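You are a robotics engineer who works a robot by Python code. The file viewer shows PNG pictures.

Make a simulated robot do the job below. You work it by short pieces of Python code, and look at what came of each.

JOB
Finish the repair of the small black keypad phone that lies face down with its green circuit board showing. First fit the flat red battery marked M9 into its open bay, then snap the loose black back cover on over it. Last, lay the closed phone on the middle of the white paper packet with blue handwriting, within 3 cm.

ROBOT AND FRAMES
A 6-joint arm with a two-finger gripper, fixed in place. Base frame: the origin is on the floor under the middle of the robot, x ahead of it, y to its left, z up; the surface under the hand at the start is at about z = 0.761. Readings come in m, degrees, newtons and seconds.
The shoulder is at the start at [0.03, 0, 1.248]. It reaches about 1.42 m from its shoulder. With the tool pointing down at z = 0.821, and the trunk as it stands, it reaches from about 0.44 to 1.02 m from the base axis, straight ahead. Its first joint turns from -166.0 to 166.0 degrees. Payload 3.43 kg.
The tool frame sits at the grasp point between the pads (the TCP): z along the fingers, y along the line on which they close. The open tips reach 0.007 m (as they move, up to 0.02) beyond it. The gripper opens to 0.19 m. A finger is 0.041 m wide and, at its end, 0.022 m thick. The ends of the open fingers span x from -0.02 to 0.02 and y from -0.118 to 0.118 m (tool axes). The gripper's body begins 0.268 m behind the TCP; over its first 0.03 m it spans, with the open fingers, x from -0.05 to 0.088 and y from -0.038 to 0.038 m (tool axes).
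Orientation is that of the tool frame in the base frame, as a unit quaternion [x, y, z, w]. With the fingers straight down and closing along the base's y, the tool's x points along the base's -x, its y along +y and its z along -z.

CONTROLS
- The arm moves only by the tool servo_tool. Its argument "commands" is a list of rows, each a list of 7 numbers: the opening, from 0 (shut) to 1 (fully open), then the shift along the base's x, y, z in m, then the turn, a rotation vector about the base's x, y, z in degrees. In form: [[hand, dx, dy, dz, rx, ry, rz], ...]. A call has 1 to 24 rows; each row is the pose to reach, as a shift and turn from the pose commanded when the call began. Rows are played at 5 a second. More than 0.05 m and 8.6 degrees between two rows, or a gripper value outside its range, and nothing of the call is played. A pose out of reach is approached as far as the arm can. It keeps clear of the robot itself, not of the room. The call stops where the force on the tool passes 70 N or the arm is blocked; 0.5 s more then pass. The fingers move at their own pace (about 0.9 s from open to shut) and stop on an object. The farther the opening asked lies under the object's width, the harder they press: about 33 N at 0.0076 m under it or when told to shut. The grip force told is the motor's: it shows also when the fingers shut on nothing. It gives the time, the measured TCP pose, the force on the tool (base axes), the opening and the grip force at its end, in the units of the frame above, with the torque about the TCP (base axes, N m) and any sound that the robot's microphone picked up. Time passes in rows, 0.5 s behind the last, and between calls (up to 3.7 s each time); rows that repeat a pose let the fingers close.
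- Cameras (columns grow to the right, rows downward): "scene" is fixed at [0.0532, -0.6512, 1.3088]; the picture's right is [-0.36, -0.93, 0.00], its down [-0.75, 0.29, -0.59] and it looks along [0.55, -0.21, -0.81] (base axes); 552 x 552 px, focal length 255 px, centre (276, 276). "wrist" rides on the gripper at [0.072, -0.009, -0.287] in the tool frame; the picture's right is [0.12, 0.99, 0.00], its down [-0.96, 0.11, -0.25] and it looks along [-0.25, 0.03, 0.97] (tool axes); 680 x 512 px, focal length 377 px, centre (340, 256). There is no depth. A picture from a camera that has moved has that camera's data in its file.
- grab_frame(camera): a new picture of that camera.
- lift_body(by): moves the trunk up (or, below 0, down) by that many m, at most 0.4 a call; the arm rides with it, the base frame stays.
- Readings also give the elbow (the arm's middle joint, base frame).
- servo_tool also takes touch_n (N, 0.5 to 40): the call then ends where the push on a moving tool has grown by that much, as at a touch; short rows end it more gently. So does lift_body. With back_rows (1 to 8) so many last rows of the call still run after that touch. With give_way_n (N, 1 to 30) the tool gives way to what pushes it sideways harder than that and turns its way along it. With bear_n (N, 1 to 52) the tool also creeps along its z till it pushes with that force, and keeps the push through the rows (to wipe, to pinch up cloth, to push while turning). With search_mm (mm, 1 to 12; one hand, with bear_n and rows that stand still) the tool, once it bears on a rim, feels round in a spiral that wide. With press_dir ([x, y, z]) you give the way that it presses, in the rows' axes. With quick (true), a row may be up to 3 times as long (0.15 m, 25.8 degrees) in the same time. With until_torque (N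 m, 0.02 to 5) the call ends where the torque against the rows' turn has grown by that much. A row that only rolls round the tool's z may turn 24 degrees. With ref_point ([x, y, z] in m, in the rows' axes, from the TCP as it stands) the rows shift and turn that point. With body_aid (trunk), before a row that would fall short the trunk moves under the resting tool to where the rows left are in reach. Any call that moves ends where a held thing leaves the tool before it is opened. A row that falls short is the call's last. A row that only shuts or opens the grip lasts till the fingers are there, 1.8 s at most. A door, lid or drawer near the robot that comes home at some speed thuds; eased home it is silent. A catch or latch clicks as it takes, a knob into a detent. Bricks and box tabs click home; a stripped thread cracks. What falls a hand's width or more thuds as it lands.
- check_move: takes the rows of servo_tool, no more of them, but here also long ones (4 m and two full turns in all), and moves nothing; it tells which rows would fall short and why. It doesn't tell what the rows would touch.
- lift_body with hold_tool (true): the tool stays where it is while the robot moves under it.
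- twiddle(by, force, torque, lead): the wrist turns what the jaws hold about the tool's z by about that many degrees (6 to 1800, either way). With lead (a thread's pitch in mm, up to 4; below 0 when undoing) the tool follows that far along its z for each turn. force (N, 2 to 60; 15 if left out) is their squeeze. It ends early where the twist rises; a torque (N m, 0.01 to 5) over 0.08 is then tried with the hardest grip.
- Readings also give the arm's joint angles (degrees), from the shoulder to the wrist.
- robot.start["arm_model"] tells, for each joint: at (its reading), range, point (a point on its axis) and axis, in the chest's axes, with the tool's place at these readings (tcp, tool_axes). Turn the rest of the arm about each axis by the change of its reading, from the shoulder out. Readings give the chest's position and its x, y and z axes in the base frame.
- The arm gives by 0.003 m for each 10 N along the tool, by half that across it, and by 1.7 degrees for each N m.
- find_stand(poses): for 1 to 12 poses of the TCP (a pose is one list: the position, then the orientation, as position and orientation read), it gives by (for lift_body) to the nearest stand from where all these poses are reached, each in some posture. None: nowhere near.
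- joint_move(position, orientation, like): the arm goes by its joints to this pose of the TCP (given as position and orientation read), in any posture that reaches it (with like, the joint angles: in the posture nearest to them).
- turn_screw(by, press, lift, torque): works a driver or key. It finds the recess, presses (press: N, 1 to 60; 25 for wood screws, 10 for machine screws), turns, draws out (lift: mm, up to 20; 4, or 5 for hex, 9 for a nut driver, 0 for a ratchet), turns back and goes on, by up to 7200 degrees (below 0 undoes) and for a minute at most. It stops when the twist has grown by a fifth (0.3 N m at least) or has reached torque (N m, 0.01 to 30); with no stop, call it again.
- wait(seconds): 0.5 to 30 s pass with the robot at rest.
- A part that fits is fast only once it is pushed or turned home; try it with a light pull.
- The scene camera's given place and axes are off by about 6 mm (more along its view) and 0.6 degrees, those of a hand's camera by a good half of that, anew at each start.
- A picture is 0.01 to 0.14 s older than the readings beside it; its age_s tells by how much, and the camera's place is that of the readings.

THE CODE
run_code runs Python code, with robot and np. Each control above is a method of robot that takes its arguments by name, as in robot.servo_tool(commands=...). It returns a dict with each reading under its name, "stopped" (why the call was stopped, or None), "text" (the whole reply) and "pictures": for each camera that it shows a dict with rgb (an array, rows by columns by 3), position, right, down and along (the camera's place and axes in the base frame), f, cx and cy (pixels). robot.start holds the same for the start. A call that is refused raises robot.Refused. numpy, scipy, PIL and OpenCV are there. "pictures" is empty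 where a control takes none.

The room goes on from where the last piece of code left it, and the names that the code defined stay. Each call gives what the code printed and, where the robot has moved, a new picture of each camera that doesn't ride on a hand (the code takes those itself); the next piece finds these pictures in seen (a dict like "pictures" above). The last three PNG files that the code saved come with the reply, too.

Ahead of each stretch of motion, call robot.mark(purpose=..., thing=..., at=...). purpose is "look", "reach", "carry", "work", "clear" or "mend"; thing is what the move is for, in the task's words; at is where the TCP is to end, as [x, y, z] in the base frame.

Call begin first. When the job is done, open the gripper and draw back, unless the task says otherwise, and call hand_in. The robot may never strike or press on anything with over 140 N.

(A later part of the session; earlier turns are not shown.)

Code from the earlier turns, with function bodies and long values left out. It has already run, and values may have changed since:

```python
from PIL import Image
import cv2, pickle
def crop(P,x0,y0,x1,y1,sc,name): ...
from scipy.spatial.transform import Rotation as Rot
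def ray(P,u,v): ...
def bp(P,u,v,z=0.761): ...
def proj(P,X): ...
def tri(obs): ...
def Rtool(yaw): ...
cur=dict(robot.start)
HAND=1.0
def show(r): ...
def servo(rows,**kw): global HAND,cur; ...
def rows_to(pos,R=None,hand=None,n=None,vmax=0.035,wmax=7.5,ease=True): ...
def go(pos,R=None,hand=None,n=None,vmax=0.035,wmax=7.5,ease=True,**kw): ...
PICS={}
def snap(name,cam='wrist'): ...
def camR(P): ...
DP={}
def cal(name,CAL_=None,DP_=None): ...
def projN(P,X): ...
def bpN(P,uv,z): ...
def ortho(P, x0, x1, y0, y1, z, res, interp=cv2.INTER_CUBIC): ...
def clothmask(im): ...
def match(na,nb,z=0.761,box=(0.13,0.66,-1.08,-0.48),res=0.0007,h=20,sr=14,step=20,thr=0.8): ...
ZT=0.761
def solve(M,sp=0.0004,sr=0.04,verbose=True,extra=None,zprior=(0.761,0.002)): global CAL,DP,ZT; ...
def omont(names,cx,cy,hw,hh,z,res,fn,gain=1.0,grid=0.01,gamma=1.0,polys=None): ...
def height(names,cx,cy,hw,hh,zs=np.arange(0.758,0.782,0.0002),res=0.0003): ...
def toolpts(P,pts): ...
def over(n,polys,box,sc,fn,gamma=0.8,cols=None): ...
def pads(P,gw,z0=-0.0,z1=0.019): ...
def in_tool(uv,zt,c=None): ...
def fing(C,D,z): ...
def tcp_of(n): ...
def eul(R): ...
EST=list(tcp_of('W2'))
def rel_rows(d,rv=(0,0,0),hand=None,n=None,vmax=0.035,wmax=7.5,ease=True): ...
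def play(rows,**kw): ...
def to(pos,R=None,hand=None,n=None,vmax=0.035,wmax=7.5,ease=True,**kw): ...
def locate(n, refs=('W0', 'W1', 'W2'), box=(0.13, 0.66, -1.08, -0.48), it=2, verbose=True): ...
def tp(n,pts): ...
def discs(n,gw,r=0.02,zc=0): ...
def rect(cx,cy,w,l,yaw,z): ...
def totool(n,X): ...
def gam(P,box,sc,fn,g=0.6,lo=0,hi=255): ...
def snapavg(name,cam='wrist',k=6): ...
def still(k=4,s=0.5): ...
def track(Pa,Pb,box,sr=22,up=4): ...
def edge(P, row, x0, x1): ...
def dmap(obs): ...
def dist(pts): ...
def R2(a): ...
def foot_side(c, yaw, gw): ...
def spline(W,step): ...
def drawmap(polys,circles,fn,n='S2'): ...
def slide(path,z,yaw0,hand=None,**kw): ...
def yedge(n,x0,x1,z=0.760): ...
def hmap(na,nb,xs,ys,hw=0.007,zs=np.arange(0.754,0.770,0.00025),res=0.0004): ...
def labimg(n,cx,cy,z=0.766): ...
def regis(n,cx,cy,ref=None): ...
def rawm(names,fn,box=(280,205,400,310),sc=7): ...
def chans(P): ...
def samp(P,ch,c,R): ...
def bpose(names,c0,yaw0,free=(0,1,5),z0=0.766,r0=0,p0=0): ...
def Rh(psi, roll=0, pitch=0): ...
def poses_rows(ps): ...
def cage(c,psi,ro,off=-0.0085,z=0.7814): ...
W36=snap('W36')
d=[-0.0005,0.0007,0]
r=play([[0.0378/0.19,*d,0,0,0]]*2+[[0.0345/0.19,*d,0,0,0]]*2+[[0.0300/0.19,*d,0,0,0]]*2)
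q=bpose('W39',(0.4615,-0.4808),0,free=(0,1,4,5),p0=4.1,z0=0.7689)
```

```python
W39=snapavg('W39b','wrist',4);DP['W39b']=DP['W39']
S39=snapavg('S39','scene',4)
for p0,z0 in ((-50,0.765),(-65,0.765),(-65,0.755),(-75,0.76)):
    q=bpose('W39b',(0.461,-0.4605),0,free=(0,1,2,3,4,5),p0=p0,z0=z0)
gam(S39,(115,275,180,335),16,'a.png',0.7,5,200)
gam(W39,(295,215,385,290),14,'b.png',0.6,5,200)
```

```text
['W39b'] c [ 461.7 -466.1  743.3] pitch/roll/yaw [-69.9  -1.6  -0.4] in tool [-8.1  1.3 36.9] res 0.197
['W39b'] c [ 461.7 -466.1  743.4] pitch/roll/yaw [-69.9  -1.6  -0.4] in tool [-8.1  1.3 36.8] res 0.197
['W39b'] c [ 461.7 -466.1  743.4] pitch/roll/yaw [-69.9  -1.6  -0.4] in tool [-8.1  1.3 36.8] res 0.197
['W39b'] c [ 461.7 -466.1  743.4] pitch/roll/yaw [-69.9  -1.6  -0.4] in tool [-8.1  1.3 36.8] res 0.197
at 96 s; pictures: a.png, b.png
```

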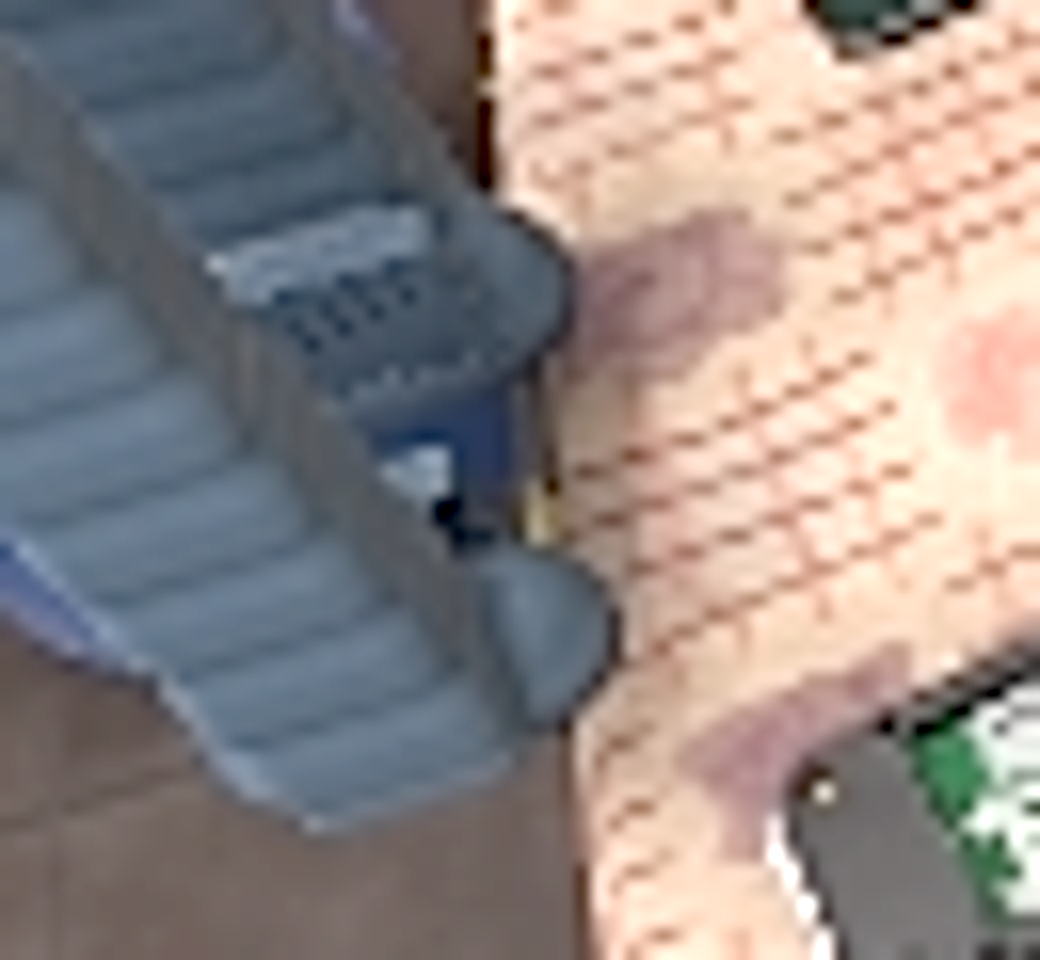

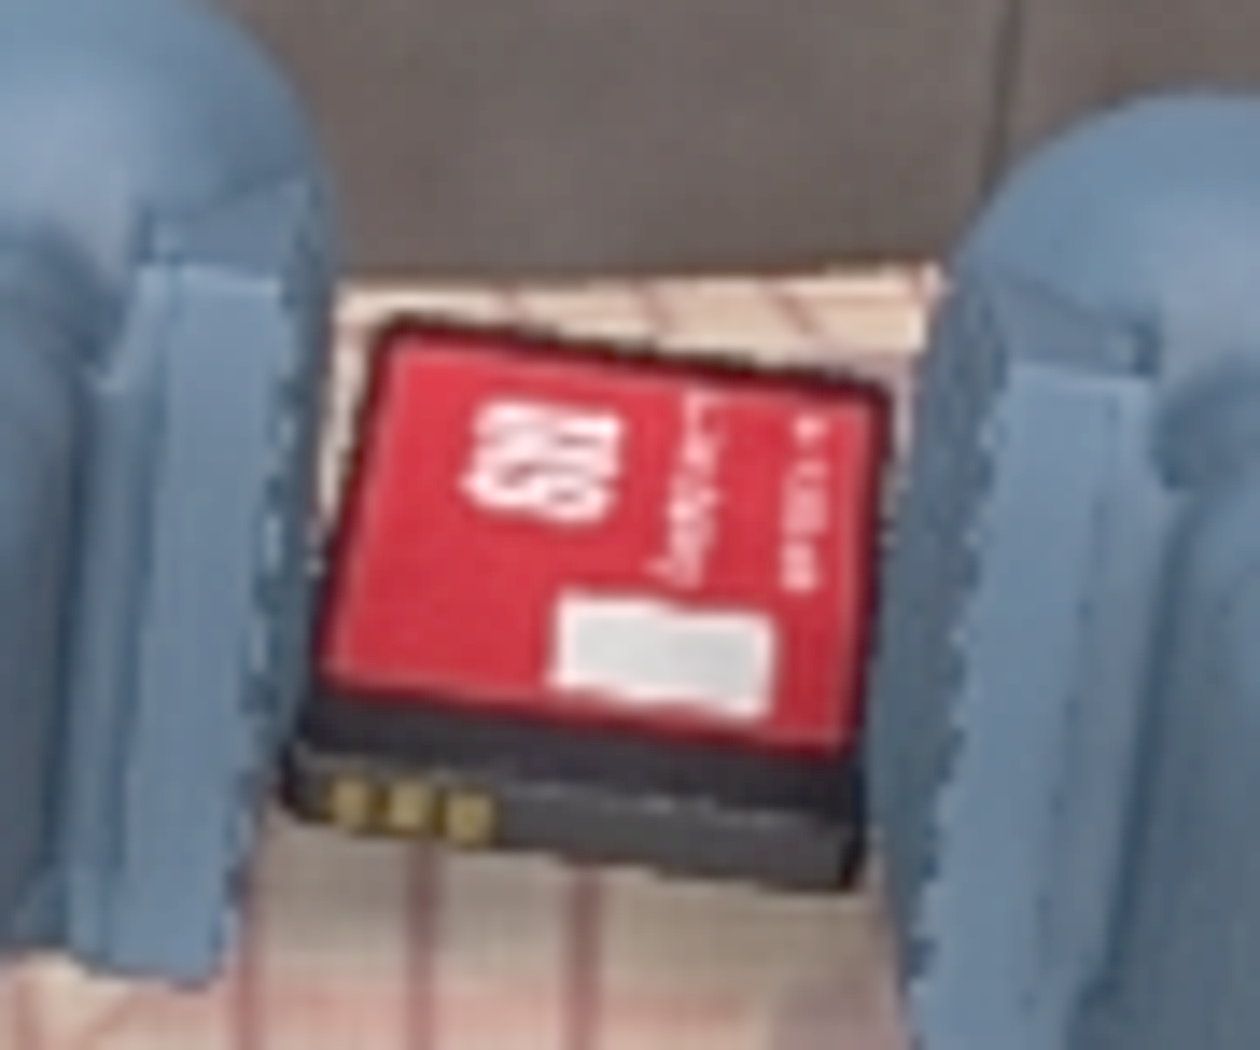

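```python
print(EST[0],eul(EST[1]),HAND)
snap('W40','wrist'); snap('S40','scene')
```

```text
[ 0.4613 -0.4581  0.7798] [  0.    0.  -90.3] 0.15789473684210525
at 96 s; pictures: none, as the robot has not moved
```

```python
Image.fromarray(PICS['W40']['rgb']).resize((1360,1024),Image.LANCZOS).save('a.png')
Image.fromarray(PICS['S40']['rgb']).resize((1104,1104),Image.LANCZOS).save('b.png')
gam(PICS['W40'],(250,260,430,420),6,'c.png',g=0.7)
print(cur)
```

```text
{'stopped': None, 'text': "time: 95.3\nposition: [0.4611, -0.4598, 0.7795]\norientation: [0.71, 0.705, -0.001, -0.002]\nforce: [0.8, -0.1, 0.3]\nmean force: [0.28, 0.22, 0.64]\nft_torque: [-0.02, 0.05, -0.02]\ngrip_width: 0.0333\ngrip_force: 9.0\njoint angles: [46.9, 48.4, 0.0, 113.9, 0.0, 17.8, 43.5]\nelbow: [0.342, -0.3327, 1.5909]\njoints allow a turn about the tool's z of: [130.0, -210.0]\ntrunk travel left (down, up): [-0.225, 0.215]\nchest position: [0.0008, 0.0002, 1.2462]\nchest axes: [[1.0, 0.0, -0.0009], [0.0, 1.0, -0.0001], [0.0009, 0.0001, 1.0]]", 'time': 95.3, 'position': [0.4611, -0.4598, 0.7795], 'orientation': [0.71, 0.705, -0.001, -0.002], 'force': [0.8, -0.1, 0.3], 'mean force': [0.28, 0.22, 0.64], 'ft_torque': [-0.02, 0.05, -0.02], 'grip_width': 0.0333, 'grip_force': 9.0, 'joint angles': [46.9, 48.4, 0.0, 113.9, 0.0, 17.8, 43.5], 'elbow': [0.342, -0.3327, 1.5909], "joints allow a turn about the tool's z of": [130.0, -210.0], 'trunk travel left (down, up)': [-0.225, 0.215], 'chest position': [0.0008, 0.0002, 1.2462], 'chest axes': [[1.0, 0.0, -0.0009], [0.0, 1.0, -0.0001], [0.0009, 0.0001, 1.0]], 'pictures': {}}
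at 96 s; pictures: a.png, b.png, c.png
```

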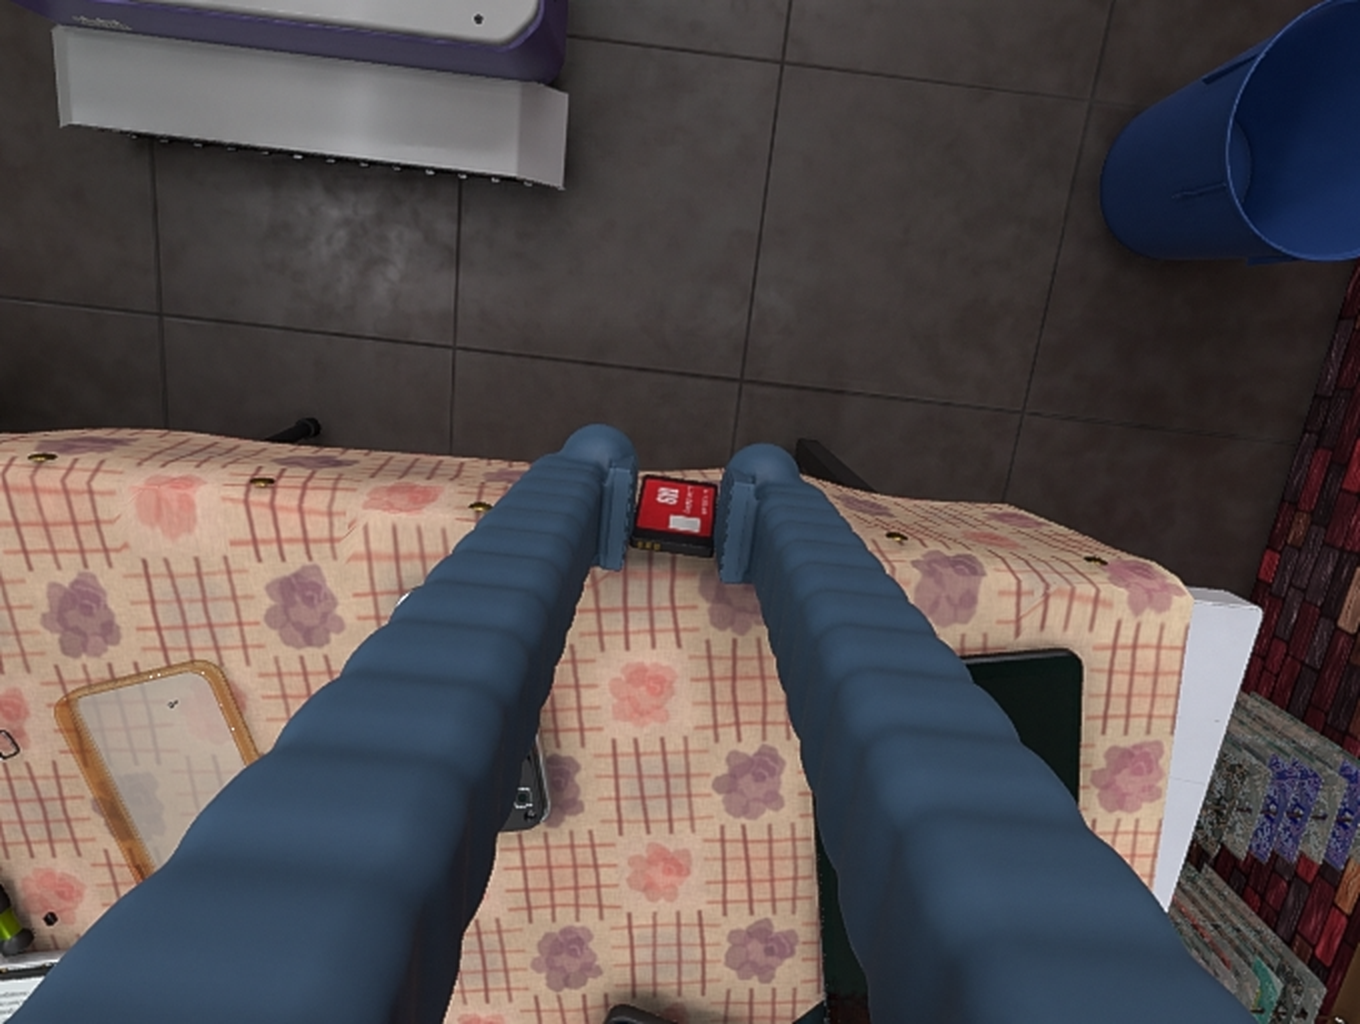

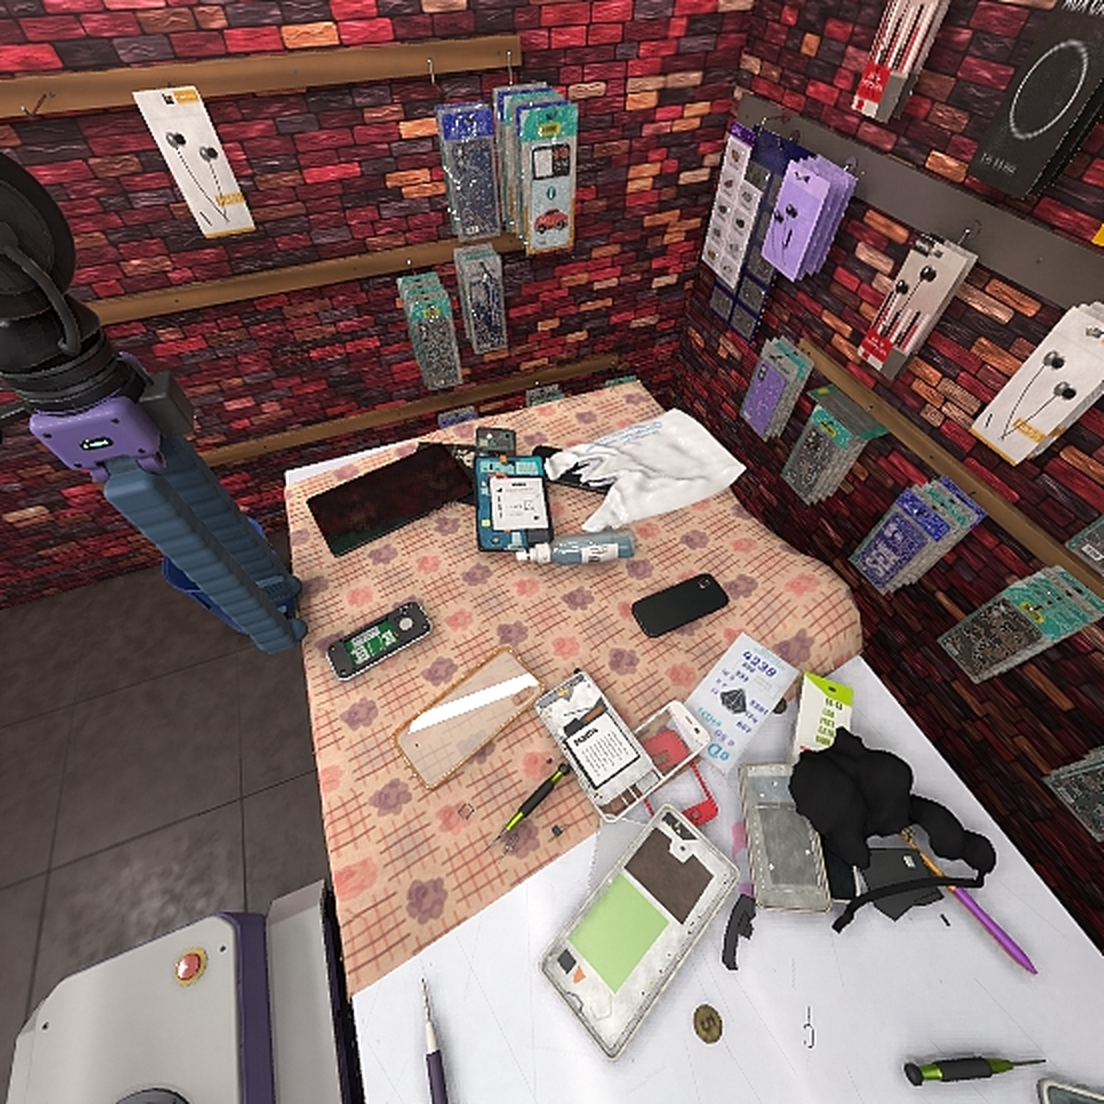

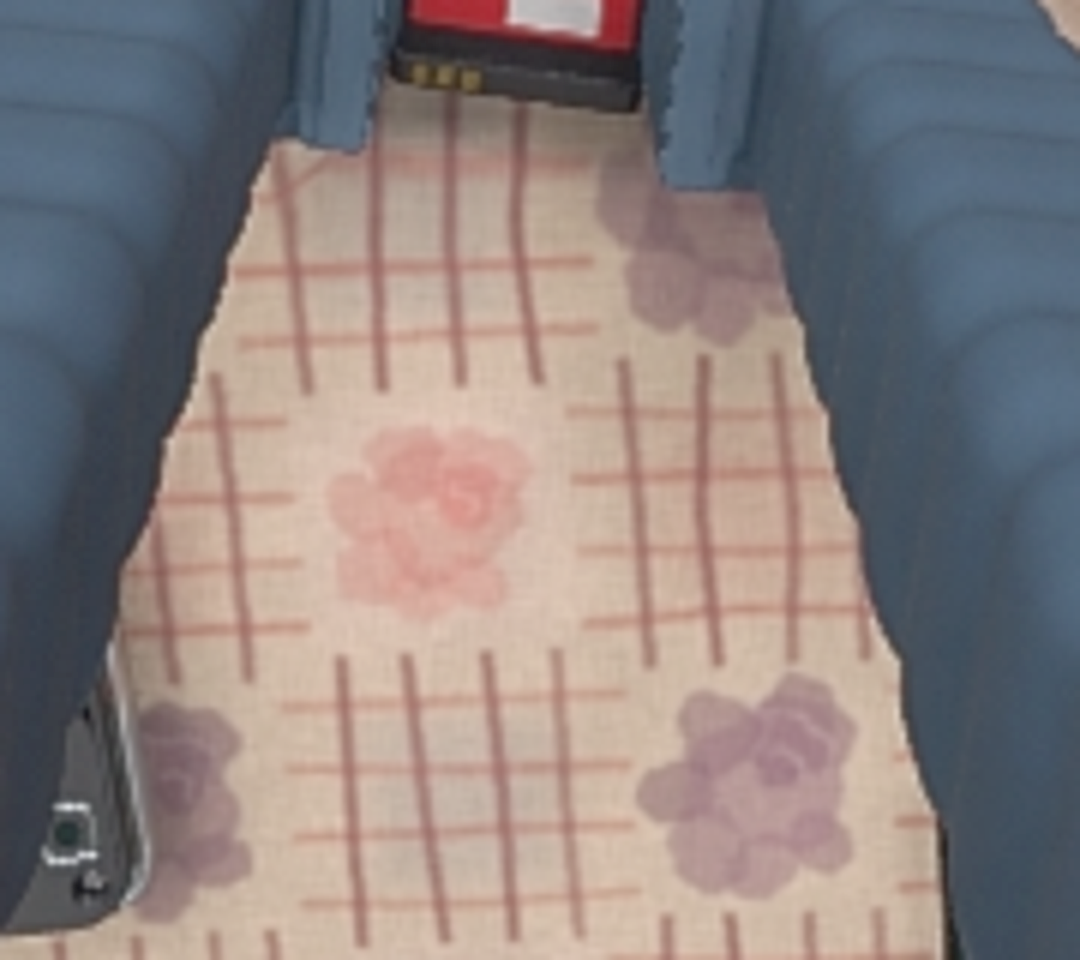

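```python
snapavg('W41','wrist',12)
gam(PICS['W41'],(275,200,415,305),9,'c.png',g=0.7)
snapavg('S41','scene',12)
gam(PICS['S41'],(105,270,185,345),12,'b.png',g=0.6)
locate('W41',refs=('W0','W1','W14'))
q=bpose('W41',(0.4617,-0.4661),0,free=(0,1,2,3,4,5),z0=0.7434,p0=-70)
print(q)
```

```text
W41 n 218 tcp [ 0.461  -0.4576  0.78  ] [ -0.2227  -0.0529 -90.408 ] res 0.04443259766666459
['W41'] c [ 462.1 -465.7  743.3] pitch/roll/yaw [-70.   -1.4  -0.4] in tool [-8.1  1.3 36.7] res 0.196
[ 462.1301 -465.7042  743.2739  -69.9881   -1.4489   -0.405 ]
at 96 s; pictures: c.png, b.png
```

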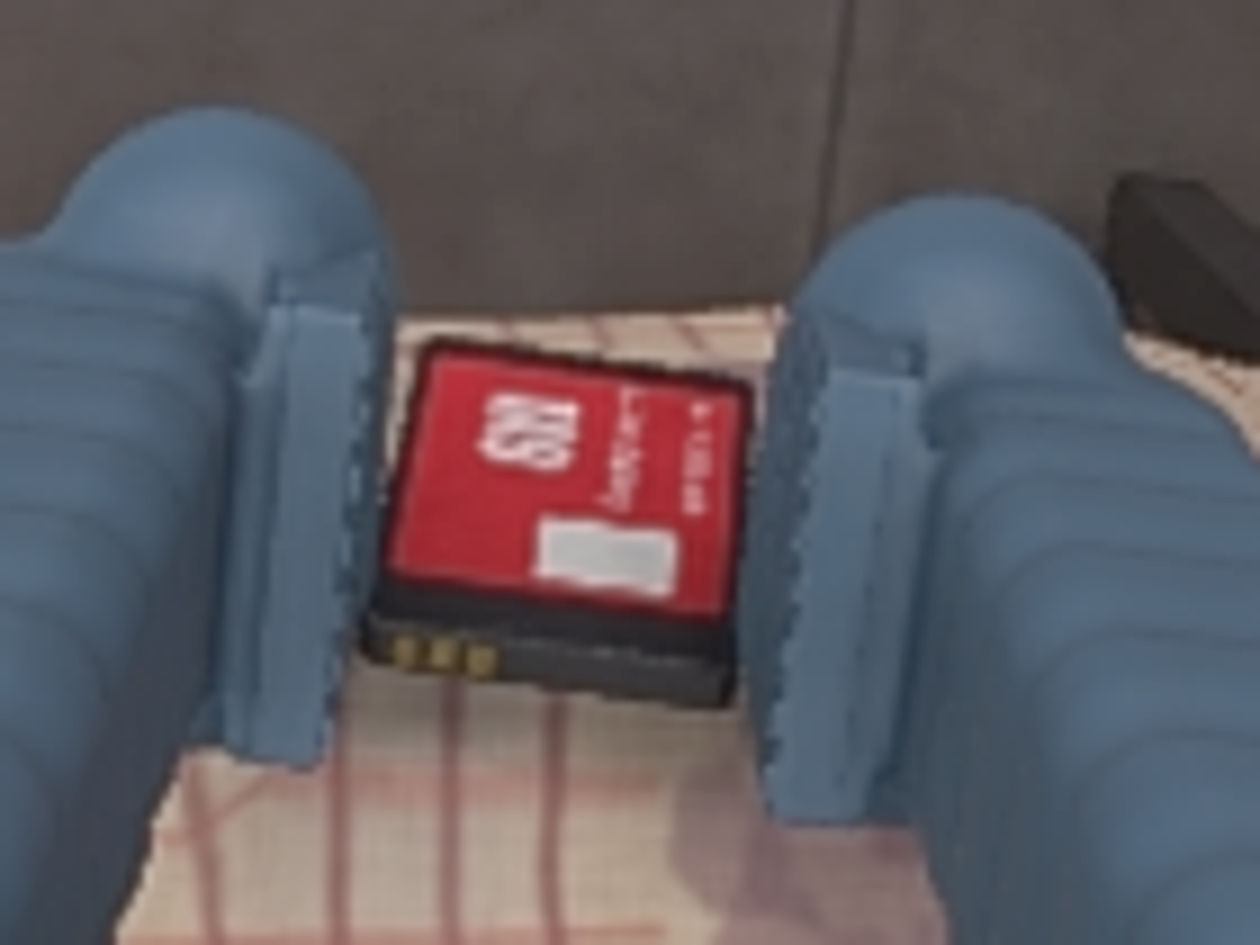

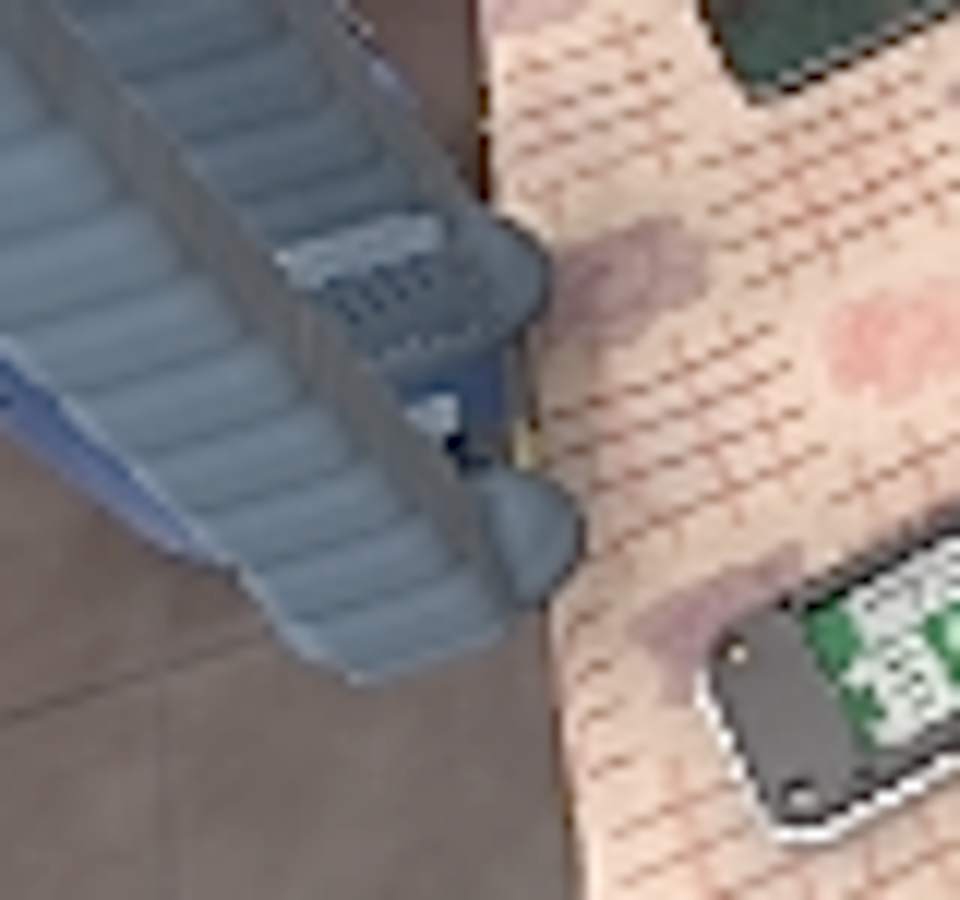

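```python
for n in ('S41','W41'):
    print(n,cal(n)['position'])
for z in (0.755,0.76,0.765,0.77,0.775,0.78,0.785):
    X=bpN(cal('W41'),np.array([[275+445/9-0.5,200+655/9-0.5],[275+365/9-0.5,200+645/9-0.5],[275+730/9-0.5,200+695/9-0.5]]),z)
    u=projN(cal('S41'),X)
    print(z,X.round(4).tolist(),((u+0.5-[105,270])*12).round(0).tolist(), np.linalg.norm(X[1]-X[2]))
```

```text
S41 [ 0.061  -0.6523  1.3121]
W41 [ 0.454  -0.3861  1.0649]
0.755 [[0.4508, -0.4804, 0.755], [0.4432, -0.4803, 0.755], [0.4783, -0.4814, 0.755]] [[587.0, 486.0], [590.0, 518.0], [578.0, 377.0]] 0.035149923111579225
0.76 [[0.4509, -0.4789, 0.76], [0.4433, -0.4788, 0.76], [0.4779, -0.4798, 0.76]] [[570.0, 477.0], [573.0, 508.0], [561.0, 368.0]] 0.03458287336449109
0.765 [[0.4509, -0.4774, 0.765], [0.4435, -0.4773, 0.765], [0.4775, -0.4783, 0.765]] [[552.0, 467.0], [555.0, 498.0], [544.0, 360.0]] 0.03401582361740307
0.77 [[0.451, -0.4759, 0.77], [0.4437, -0.4757, 0.77], [0.4771, -0.4768, 0.77]] [[534.0, 457.0], [537.0, 488.0], [526.0, 352.0]] 0.033448773870315036
0.775 [[0.451, -0.4744, 0.775], [0.4439, -0.4742, 0.775], [0.4767, -0.4752, 0.775]] [[516.0, 448.0], [519.0, 477.0], [508.0, 343.0]] 0.03288172412322695
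0.78 [[0.4511, -0.4728, 0.78], [0.444, -0.4727, 0.78], [0.4763, -0.4737, 0.78]] [[497.0, 438.0], [500.0, 467.0], [491.0, 334.0]] 0.03231467437613887
0.785 [[0.4511, -0.4713, 0.785], [0.4442, -0.4712, 0.785], [0.4759, -0.4722, 0.785]] [[479.0, 427.0], [481.0, 457.0], [472.0, 325.0]] 0.031747624629050786
at 96 s; pictures: none, as the robot has not moved
```

```python
print(list(PICS.keys()))
omont(['W0','W1','W14'],0.382,-0.562,0.04,0.068,0.7725,0.00016,'a.png',gamma=0.65)
for pit in (30,40,45,50,57):
    R=Rh(13,0,pit); p=np.array([0.386,-0.572,0.795])
    rows=poses_rows([(HAND,EST[0]+[0,0,0.065],EST[1]),(HAND,p+[0,0,0.02],R),(HAND,p,R)])
    print(pit,robot.check_move(commands=[[float(x) for x in r] for r in rows])['text'])
```

```text
['W0', 'S0', 'W1', 'W2', 'S2', 'W2b', 'W3', 'S3', 'W4', 'S4', 'S4a', 'W5', 'S5', 'W6', 'W7', 'S7', 'W8', 'W9', 'W10', 'S10', 'W11', 'W12', 'W13', 'W14', 'W15', 'S15', 'W16', 'S16', 'W17', 'W18', 'S18', 'W19', 'W20', 'W21', 'W22', 'W23', 'S23', 'W24', 'W25', 'S25', 'W26', 'S26', 'W27', 'S27', 'W28', 'W29', 'W30', 'W31', 'W32', 'W33', 'W34', 'S34', 'W35', 'S35', 'W36', 'W37', 'S37', 'W38', 'W39', 'W39b', 'S39', 'W40', 'S40', 'W41', 'S41']
30 every row is in reach
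40 every row is in reach
45 every row is in reach
50 every row is in reach
57 would fall short: row 2, 3 (row 2: joint 5 at its end (1 is at the shoulder); short by 0.013 m and 6.0 degrees; no clear posture reaches the last pose from here; it does with the tool turned by [-18.0, -16.0, -18.0] degrees about the base axes; with body_aid the robot looks for a place from which the rows are in reach)
at 96 s; pictures: scene, a.png
```

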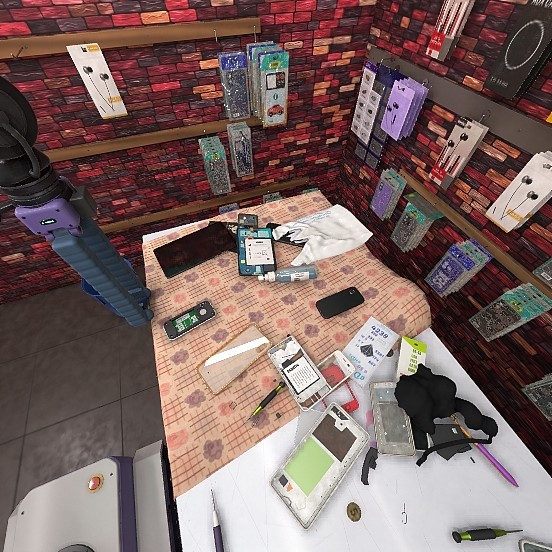

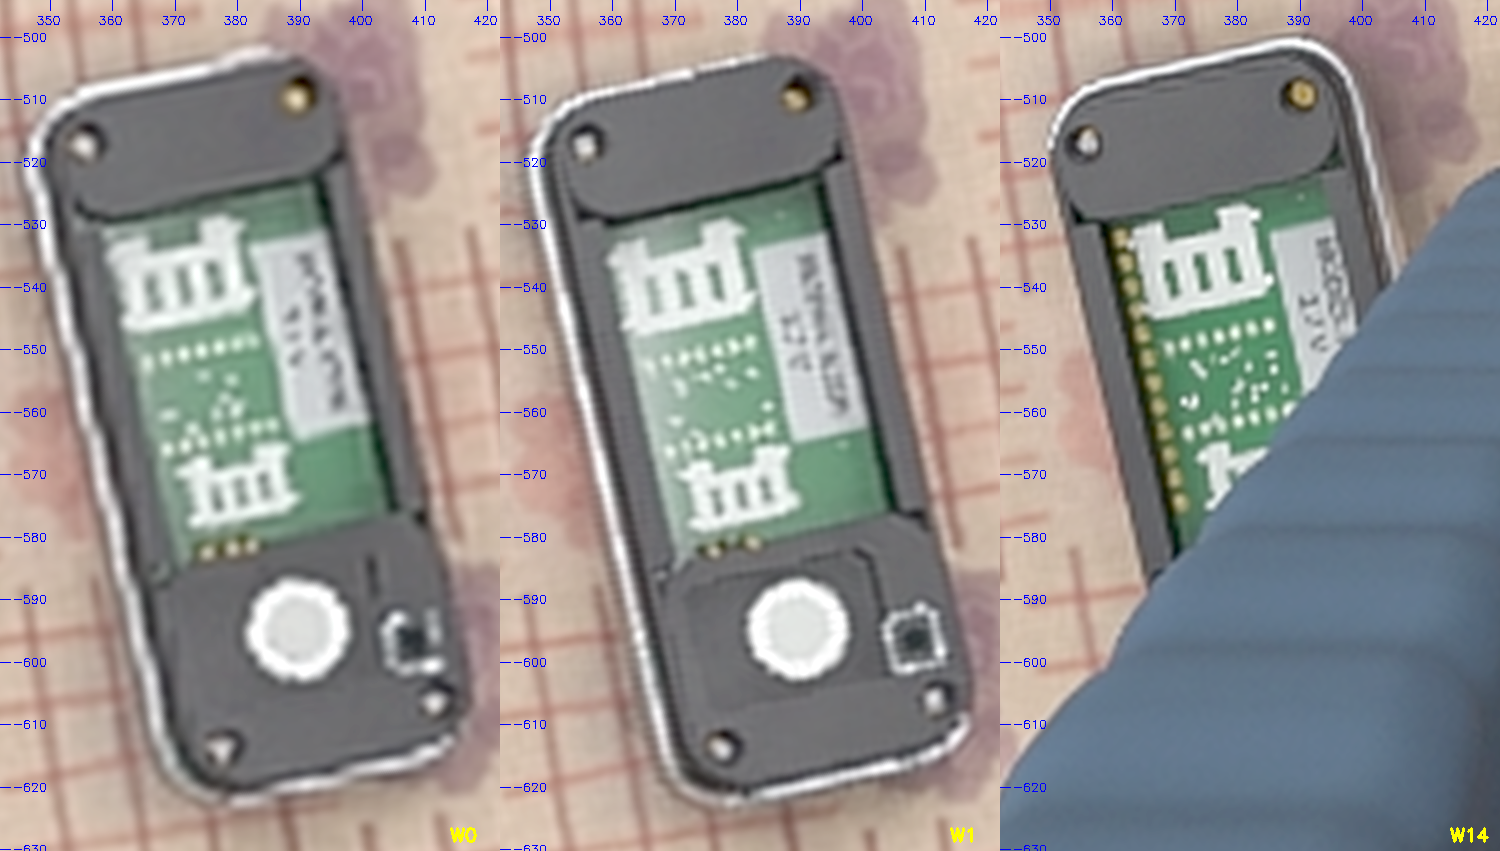

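```python
robot.mark(purpose='carry',thing='red battery M9',at=[0.378,-0.500,0.848])
p0=EST[0].copy()
way=[(0,0,0.0015,0),(0,0,0.005,0),(0,0,0.012,0),(0,0,0.022,0),(0,0,0.034,0),(0,-0.001,0.047,0),(-0.003,-0.005,0.058,0.5),(-0.010,-0.015,0.065,2),(-0.022,-0.027,0.068,4),(-0.038,-0.036,0.068,6.5),(-0.055,-0.040,0.068,9),(-0.070,-0.042,0.068,11),(-0.079,-0.042,0.068,12.4),(-0.083,-0.042,0.068,13)]
r=play(poses_rows([(HAND,p0+np.array(w[:3]),Rh(w[3]-0.3*(1-w[3]/13))) for w in way]))
snapavg('W42','wrist',8); snapavg('S42','scene',8)
Image.fromarray(PICS['W42']['rgb']).resize((1360,1024),Image.LANCZOS).save('a.png')
gam(PICS['S42'],(120,250,240,360),9,'b.png',g=0.7)
```

```text
{'time': 99.5, 'position': [0.3779, -0.5009, 0.8476], 'force': [0.0, 0.3, 0.1], 'ft_torque': [-0.02, -0.01, -0.01], 'grip_width': 0.0333, 'grip_force': 9.1, 'stopped': None} rot [ -0.27  -0.21 -76.84]
    ['joint angles: [55.1, 41.2, 0.0, 117.1, -0.6, 21.5, 22.3]', "joints allow a turn about the tool's z of: [150.0, -190.0]"]
    EST [ 0.3783 -0.5001  0.8478] [  0.   0. -77.]
at 100 s; pictures: scene, a.png, b.png
```

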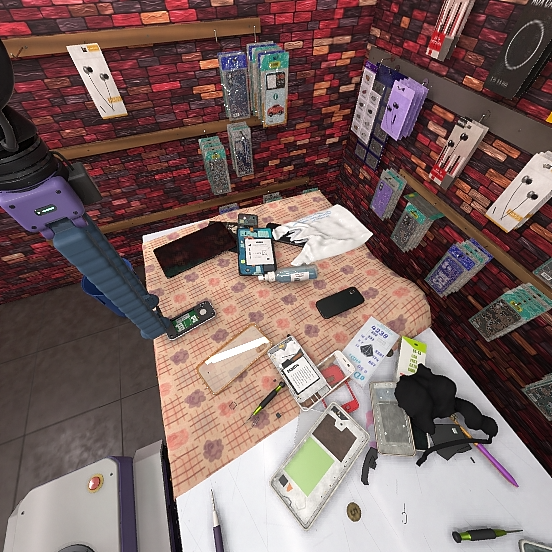

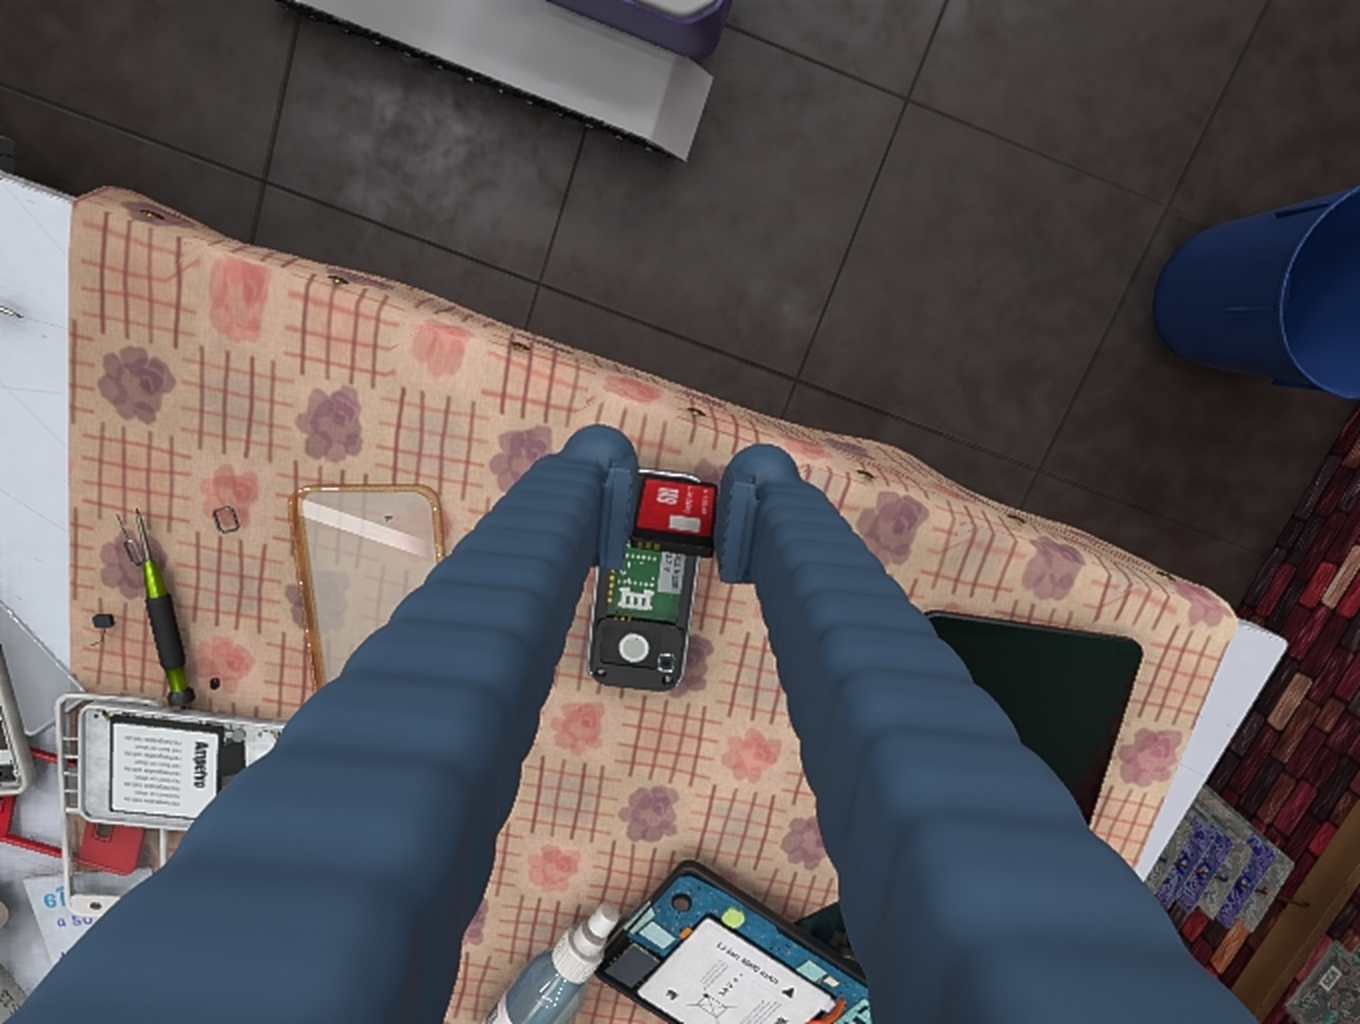

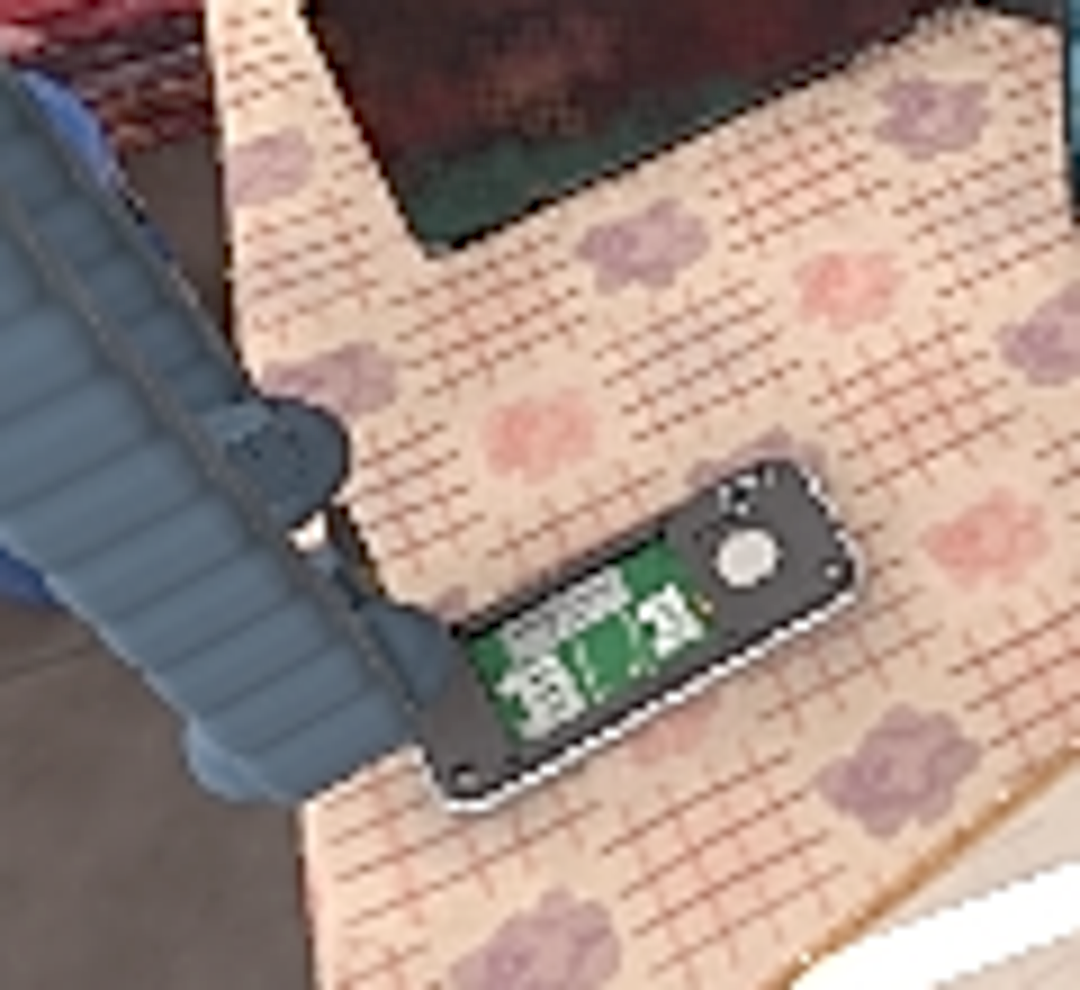

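```python
p,R=locate('W42',refs=('W0','W1','W14'))
c=p+R.apply([-0.0081,0.0013,0.0367])
q42=bpose('W42',c[:2],13,free=(0,1,2,3,4,5),z0=c[2],p0=-71)
gam(PICS['W42'],(280,215,385,355),8,'a.png',g=0.6)
def omr(names,cx,cy,hw,hh,z,res,yaw,fn,gamma=1.0,polys=None,grid=0.005):
    # top-down view turned into a thing's own axes; mm grid about (cx,cy)
    ims=[];c,s=np.cos(np.radians(yaw)),np.sin(np.radians(yaw))
    us=np.arange(-hw,hw,res)+res/2; vs=np.arange(hh,-hh,-res)-res/2; U,V=np.meshgrid(us,vs)
    for n in names:
        P=cal(n); uv=projN(P,np.stack([cx+c*U-s*V,cy+s*U+c*V,np.full_like(U,z)],-1))-0.5
        im=cv2.remap(P['rgb'],uv[...,0].astype(np.float32),uv[...,1].astype(np.float32),cv2.INTER_LANCZOS4).astype(float)
        im=np.clip(255*(im/255)**gamma,0,255).astype(np.uint8).copy()
        for x in np.arange(np.ceil(-hw/grid)*grid,hw,grid):
            j=int((x+hw)/res); cv2.line(im,(j,0),(j,10),(0,0,255),1)
            if round(x*1000)%10==0: cv2.putText(im,'%d'%round(x*1000),(j-10,24),0,0.4,(0,0,255),1)
        for y in np.arange(np.ceil(-hh/grid)*grid,hh,grid):
            i=int((hh-y)/res); cv2.line(im,(0,i),(10,i),(0,0,255),1)
            if round(y*1000)%10==0: cv2.putText(im,'%d'%round(y*1000),(12,i+4),0,0.4,(0,0,255),1)
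        for pl in (polys or []):
            pl=np.asarray(pl,float)
            if pl.shape[1]==3: pl=bpN(P,projN(P,pl),z)
            dx,dy=pl[:,0]-cx,pl[:,1]-cy
            pts=np.stack([(c*dx+s*dy+hw)/res-0.5,(hh-(-s*dx+c*dy))/res-0.5],-1)
            cv2.polylines(im,[(pts*16).round().astype(np.int32)],True,(255,255,0),1,cv2.LINE_AA,4)
        cv2.putText(im,n,(im.shape[1]-50,im.shape[0]-10),0,0.6,(255,255,0),2); ims.append(im)
    Image.fromarray(np.hstack(ims)).save(fn)
omr(['W0','W1','W14','W42'],0.3838,-0.5614,0.032,0.066,0.7725,0.00014,12.5,'b.png',gamma=0.6)
for n in ('W0','W1','W14','W42'): print(n,cal(n)['position'])
```

```text
W42 n 193 tcp [ 0.3791 -0.5001  0.8478] [ -0.2282  -0.244  -76.8146] res 0.05699924912694996
['W42'] c [ 382.1 -507.9  811. ] pitch/roll/yaw [-70.1  -1.6  13.6] in tool [-8.1  1.3 36.8] res 0.212
W0 [ 0.2027 -0.6592  1.2458]
W1 [ 0.2332 -0.6914  1.1913]
W14 [ 0.4645 -0.4621  1.0656]
W42 [ 0.3553 -0.4314  1.1325]
at 100 s; pictures: a.png, b.png
```

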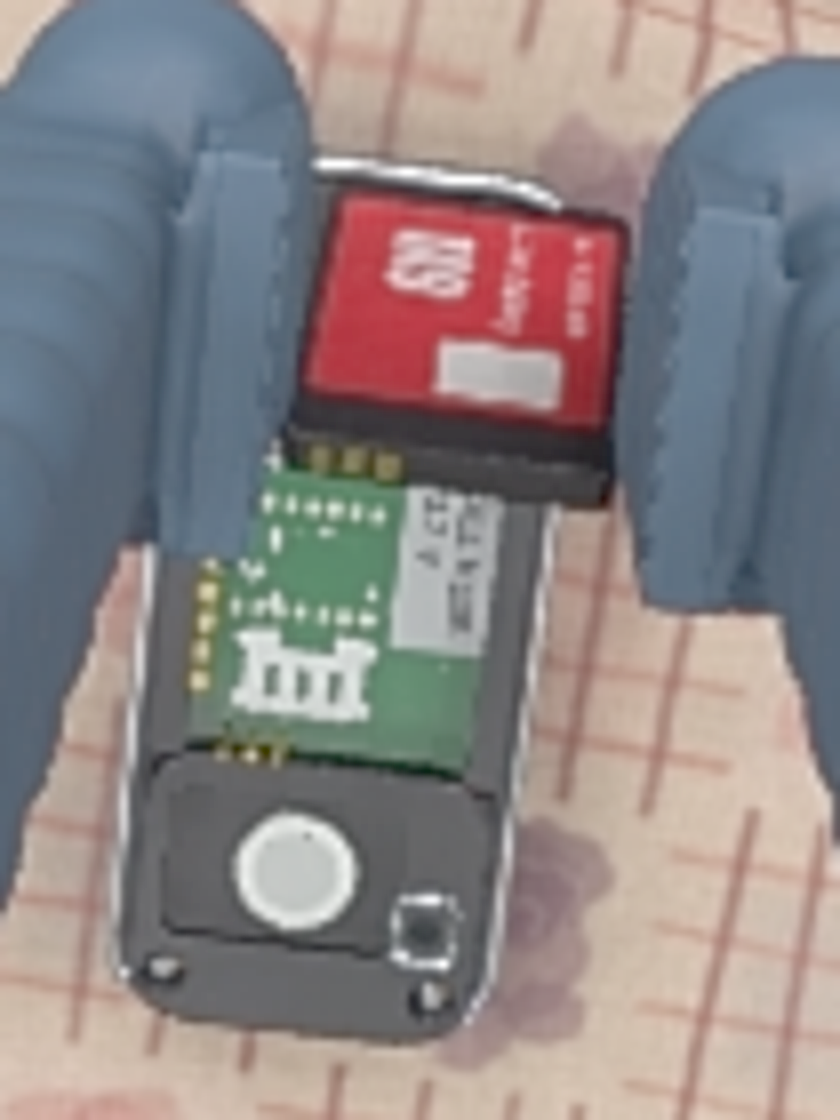

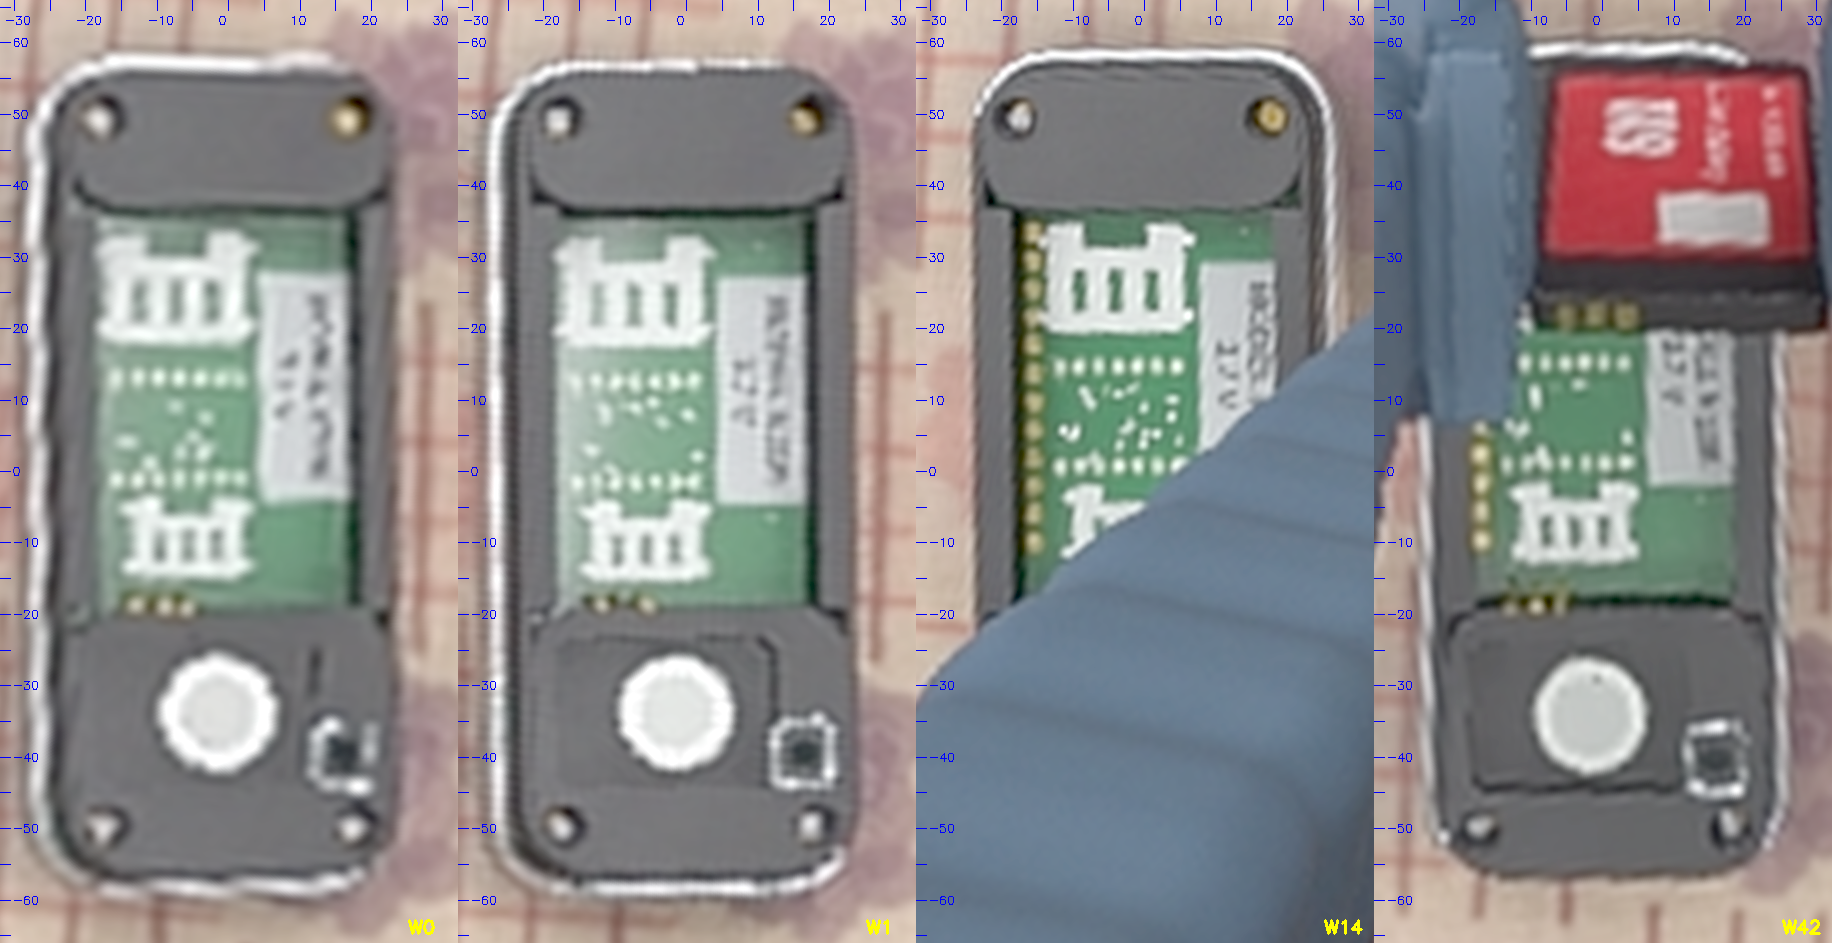

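```python
def Rb(q): return Rot.from_euler('z',q[5],degrees=True)*Rot.from_euler('xy',q[3:5],degrees=True)
BOXB=np.array([[a*0.017,b*0.0263,c] for c in (0,-0.005) for a,b in ((-1,-1),(1,-1),(1,1),(-1,1))])
EDG=[(0,1),(1,2),(2,3),(3,0),(4,5),(5,6),(6,7),(7,4),(0,4),(1,5),(2,6),(3,7)]
def wire(n,box,sc,shapes,g=0.6):
    P=cal(n);x0,y0,x1,y1=box
    im=np.array(Image.fromarray(P['rgb'][y0:y1,x0:x1]).resize(((x1-x0)*sc,(y1-y0)*sc),Image.BICUBIC)).astype(float)
    im=(255*(im/255)**g).astype(np.uint8).copy()
    for X,E,col in shapes:
        u=(projN(P,X)-[x0,y0])*sc-0.5
        for a,b in E: cv2.line(im,tuple((u[a]*16).round().astype(int)),tuple((u[b]*16).round().astype(int)),col,1,cv2.LINE_AA,4)
    return im
c=q42[:3]/1e3; los=c-cal('W42')['position']; los/=np.linalg.norm(los)
ims=[wire('S42',(140,295,185,345),12,[])]
for d in (0,-0.005): ims.append(wire('S42',(140,295,185,345),12,[(Rb(q42).apply(BOXB)+c+los*d,EDG,(255,255,0))]))
ims2=[wire('W42',(300,225,375,290),7,[]),wire('W42',(300,225,375,290),7,[(Rb(q42).apply(BOXB)+c,EDG,(255,255,0))])]
Image.fromarray(np.hstack(ims)).save('a.png');Image.fromarray(np.hstack(ims2)).save('b.png')
```

```text
at 100 s; pictures: a.png, b.png
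```

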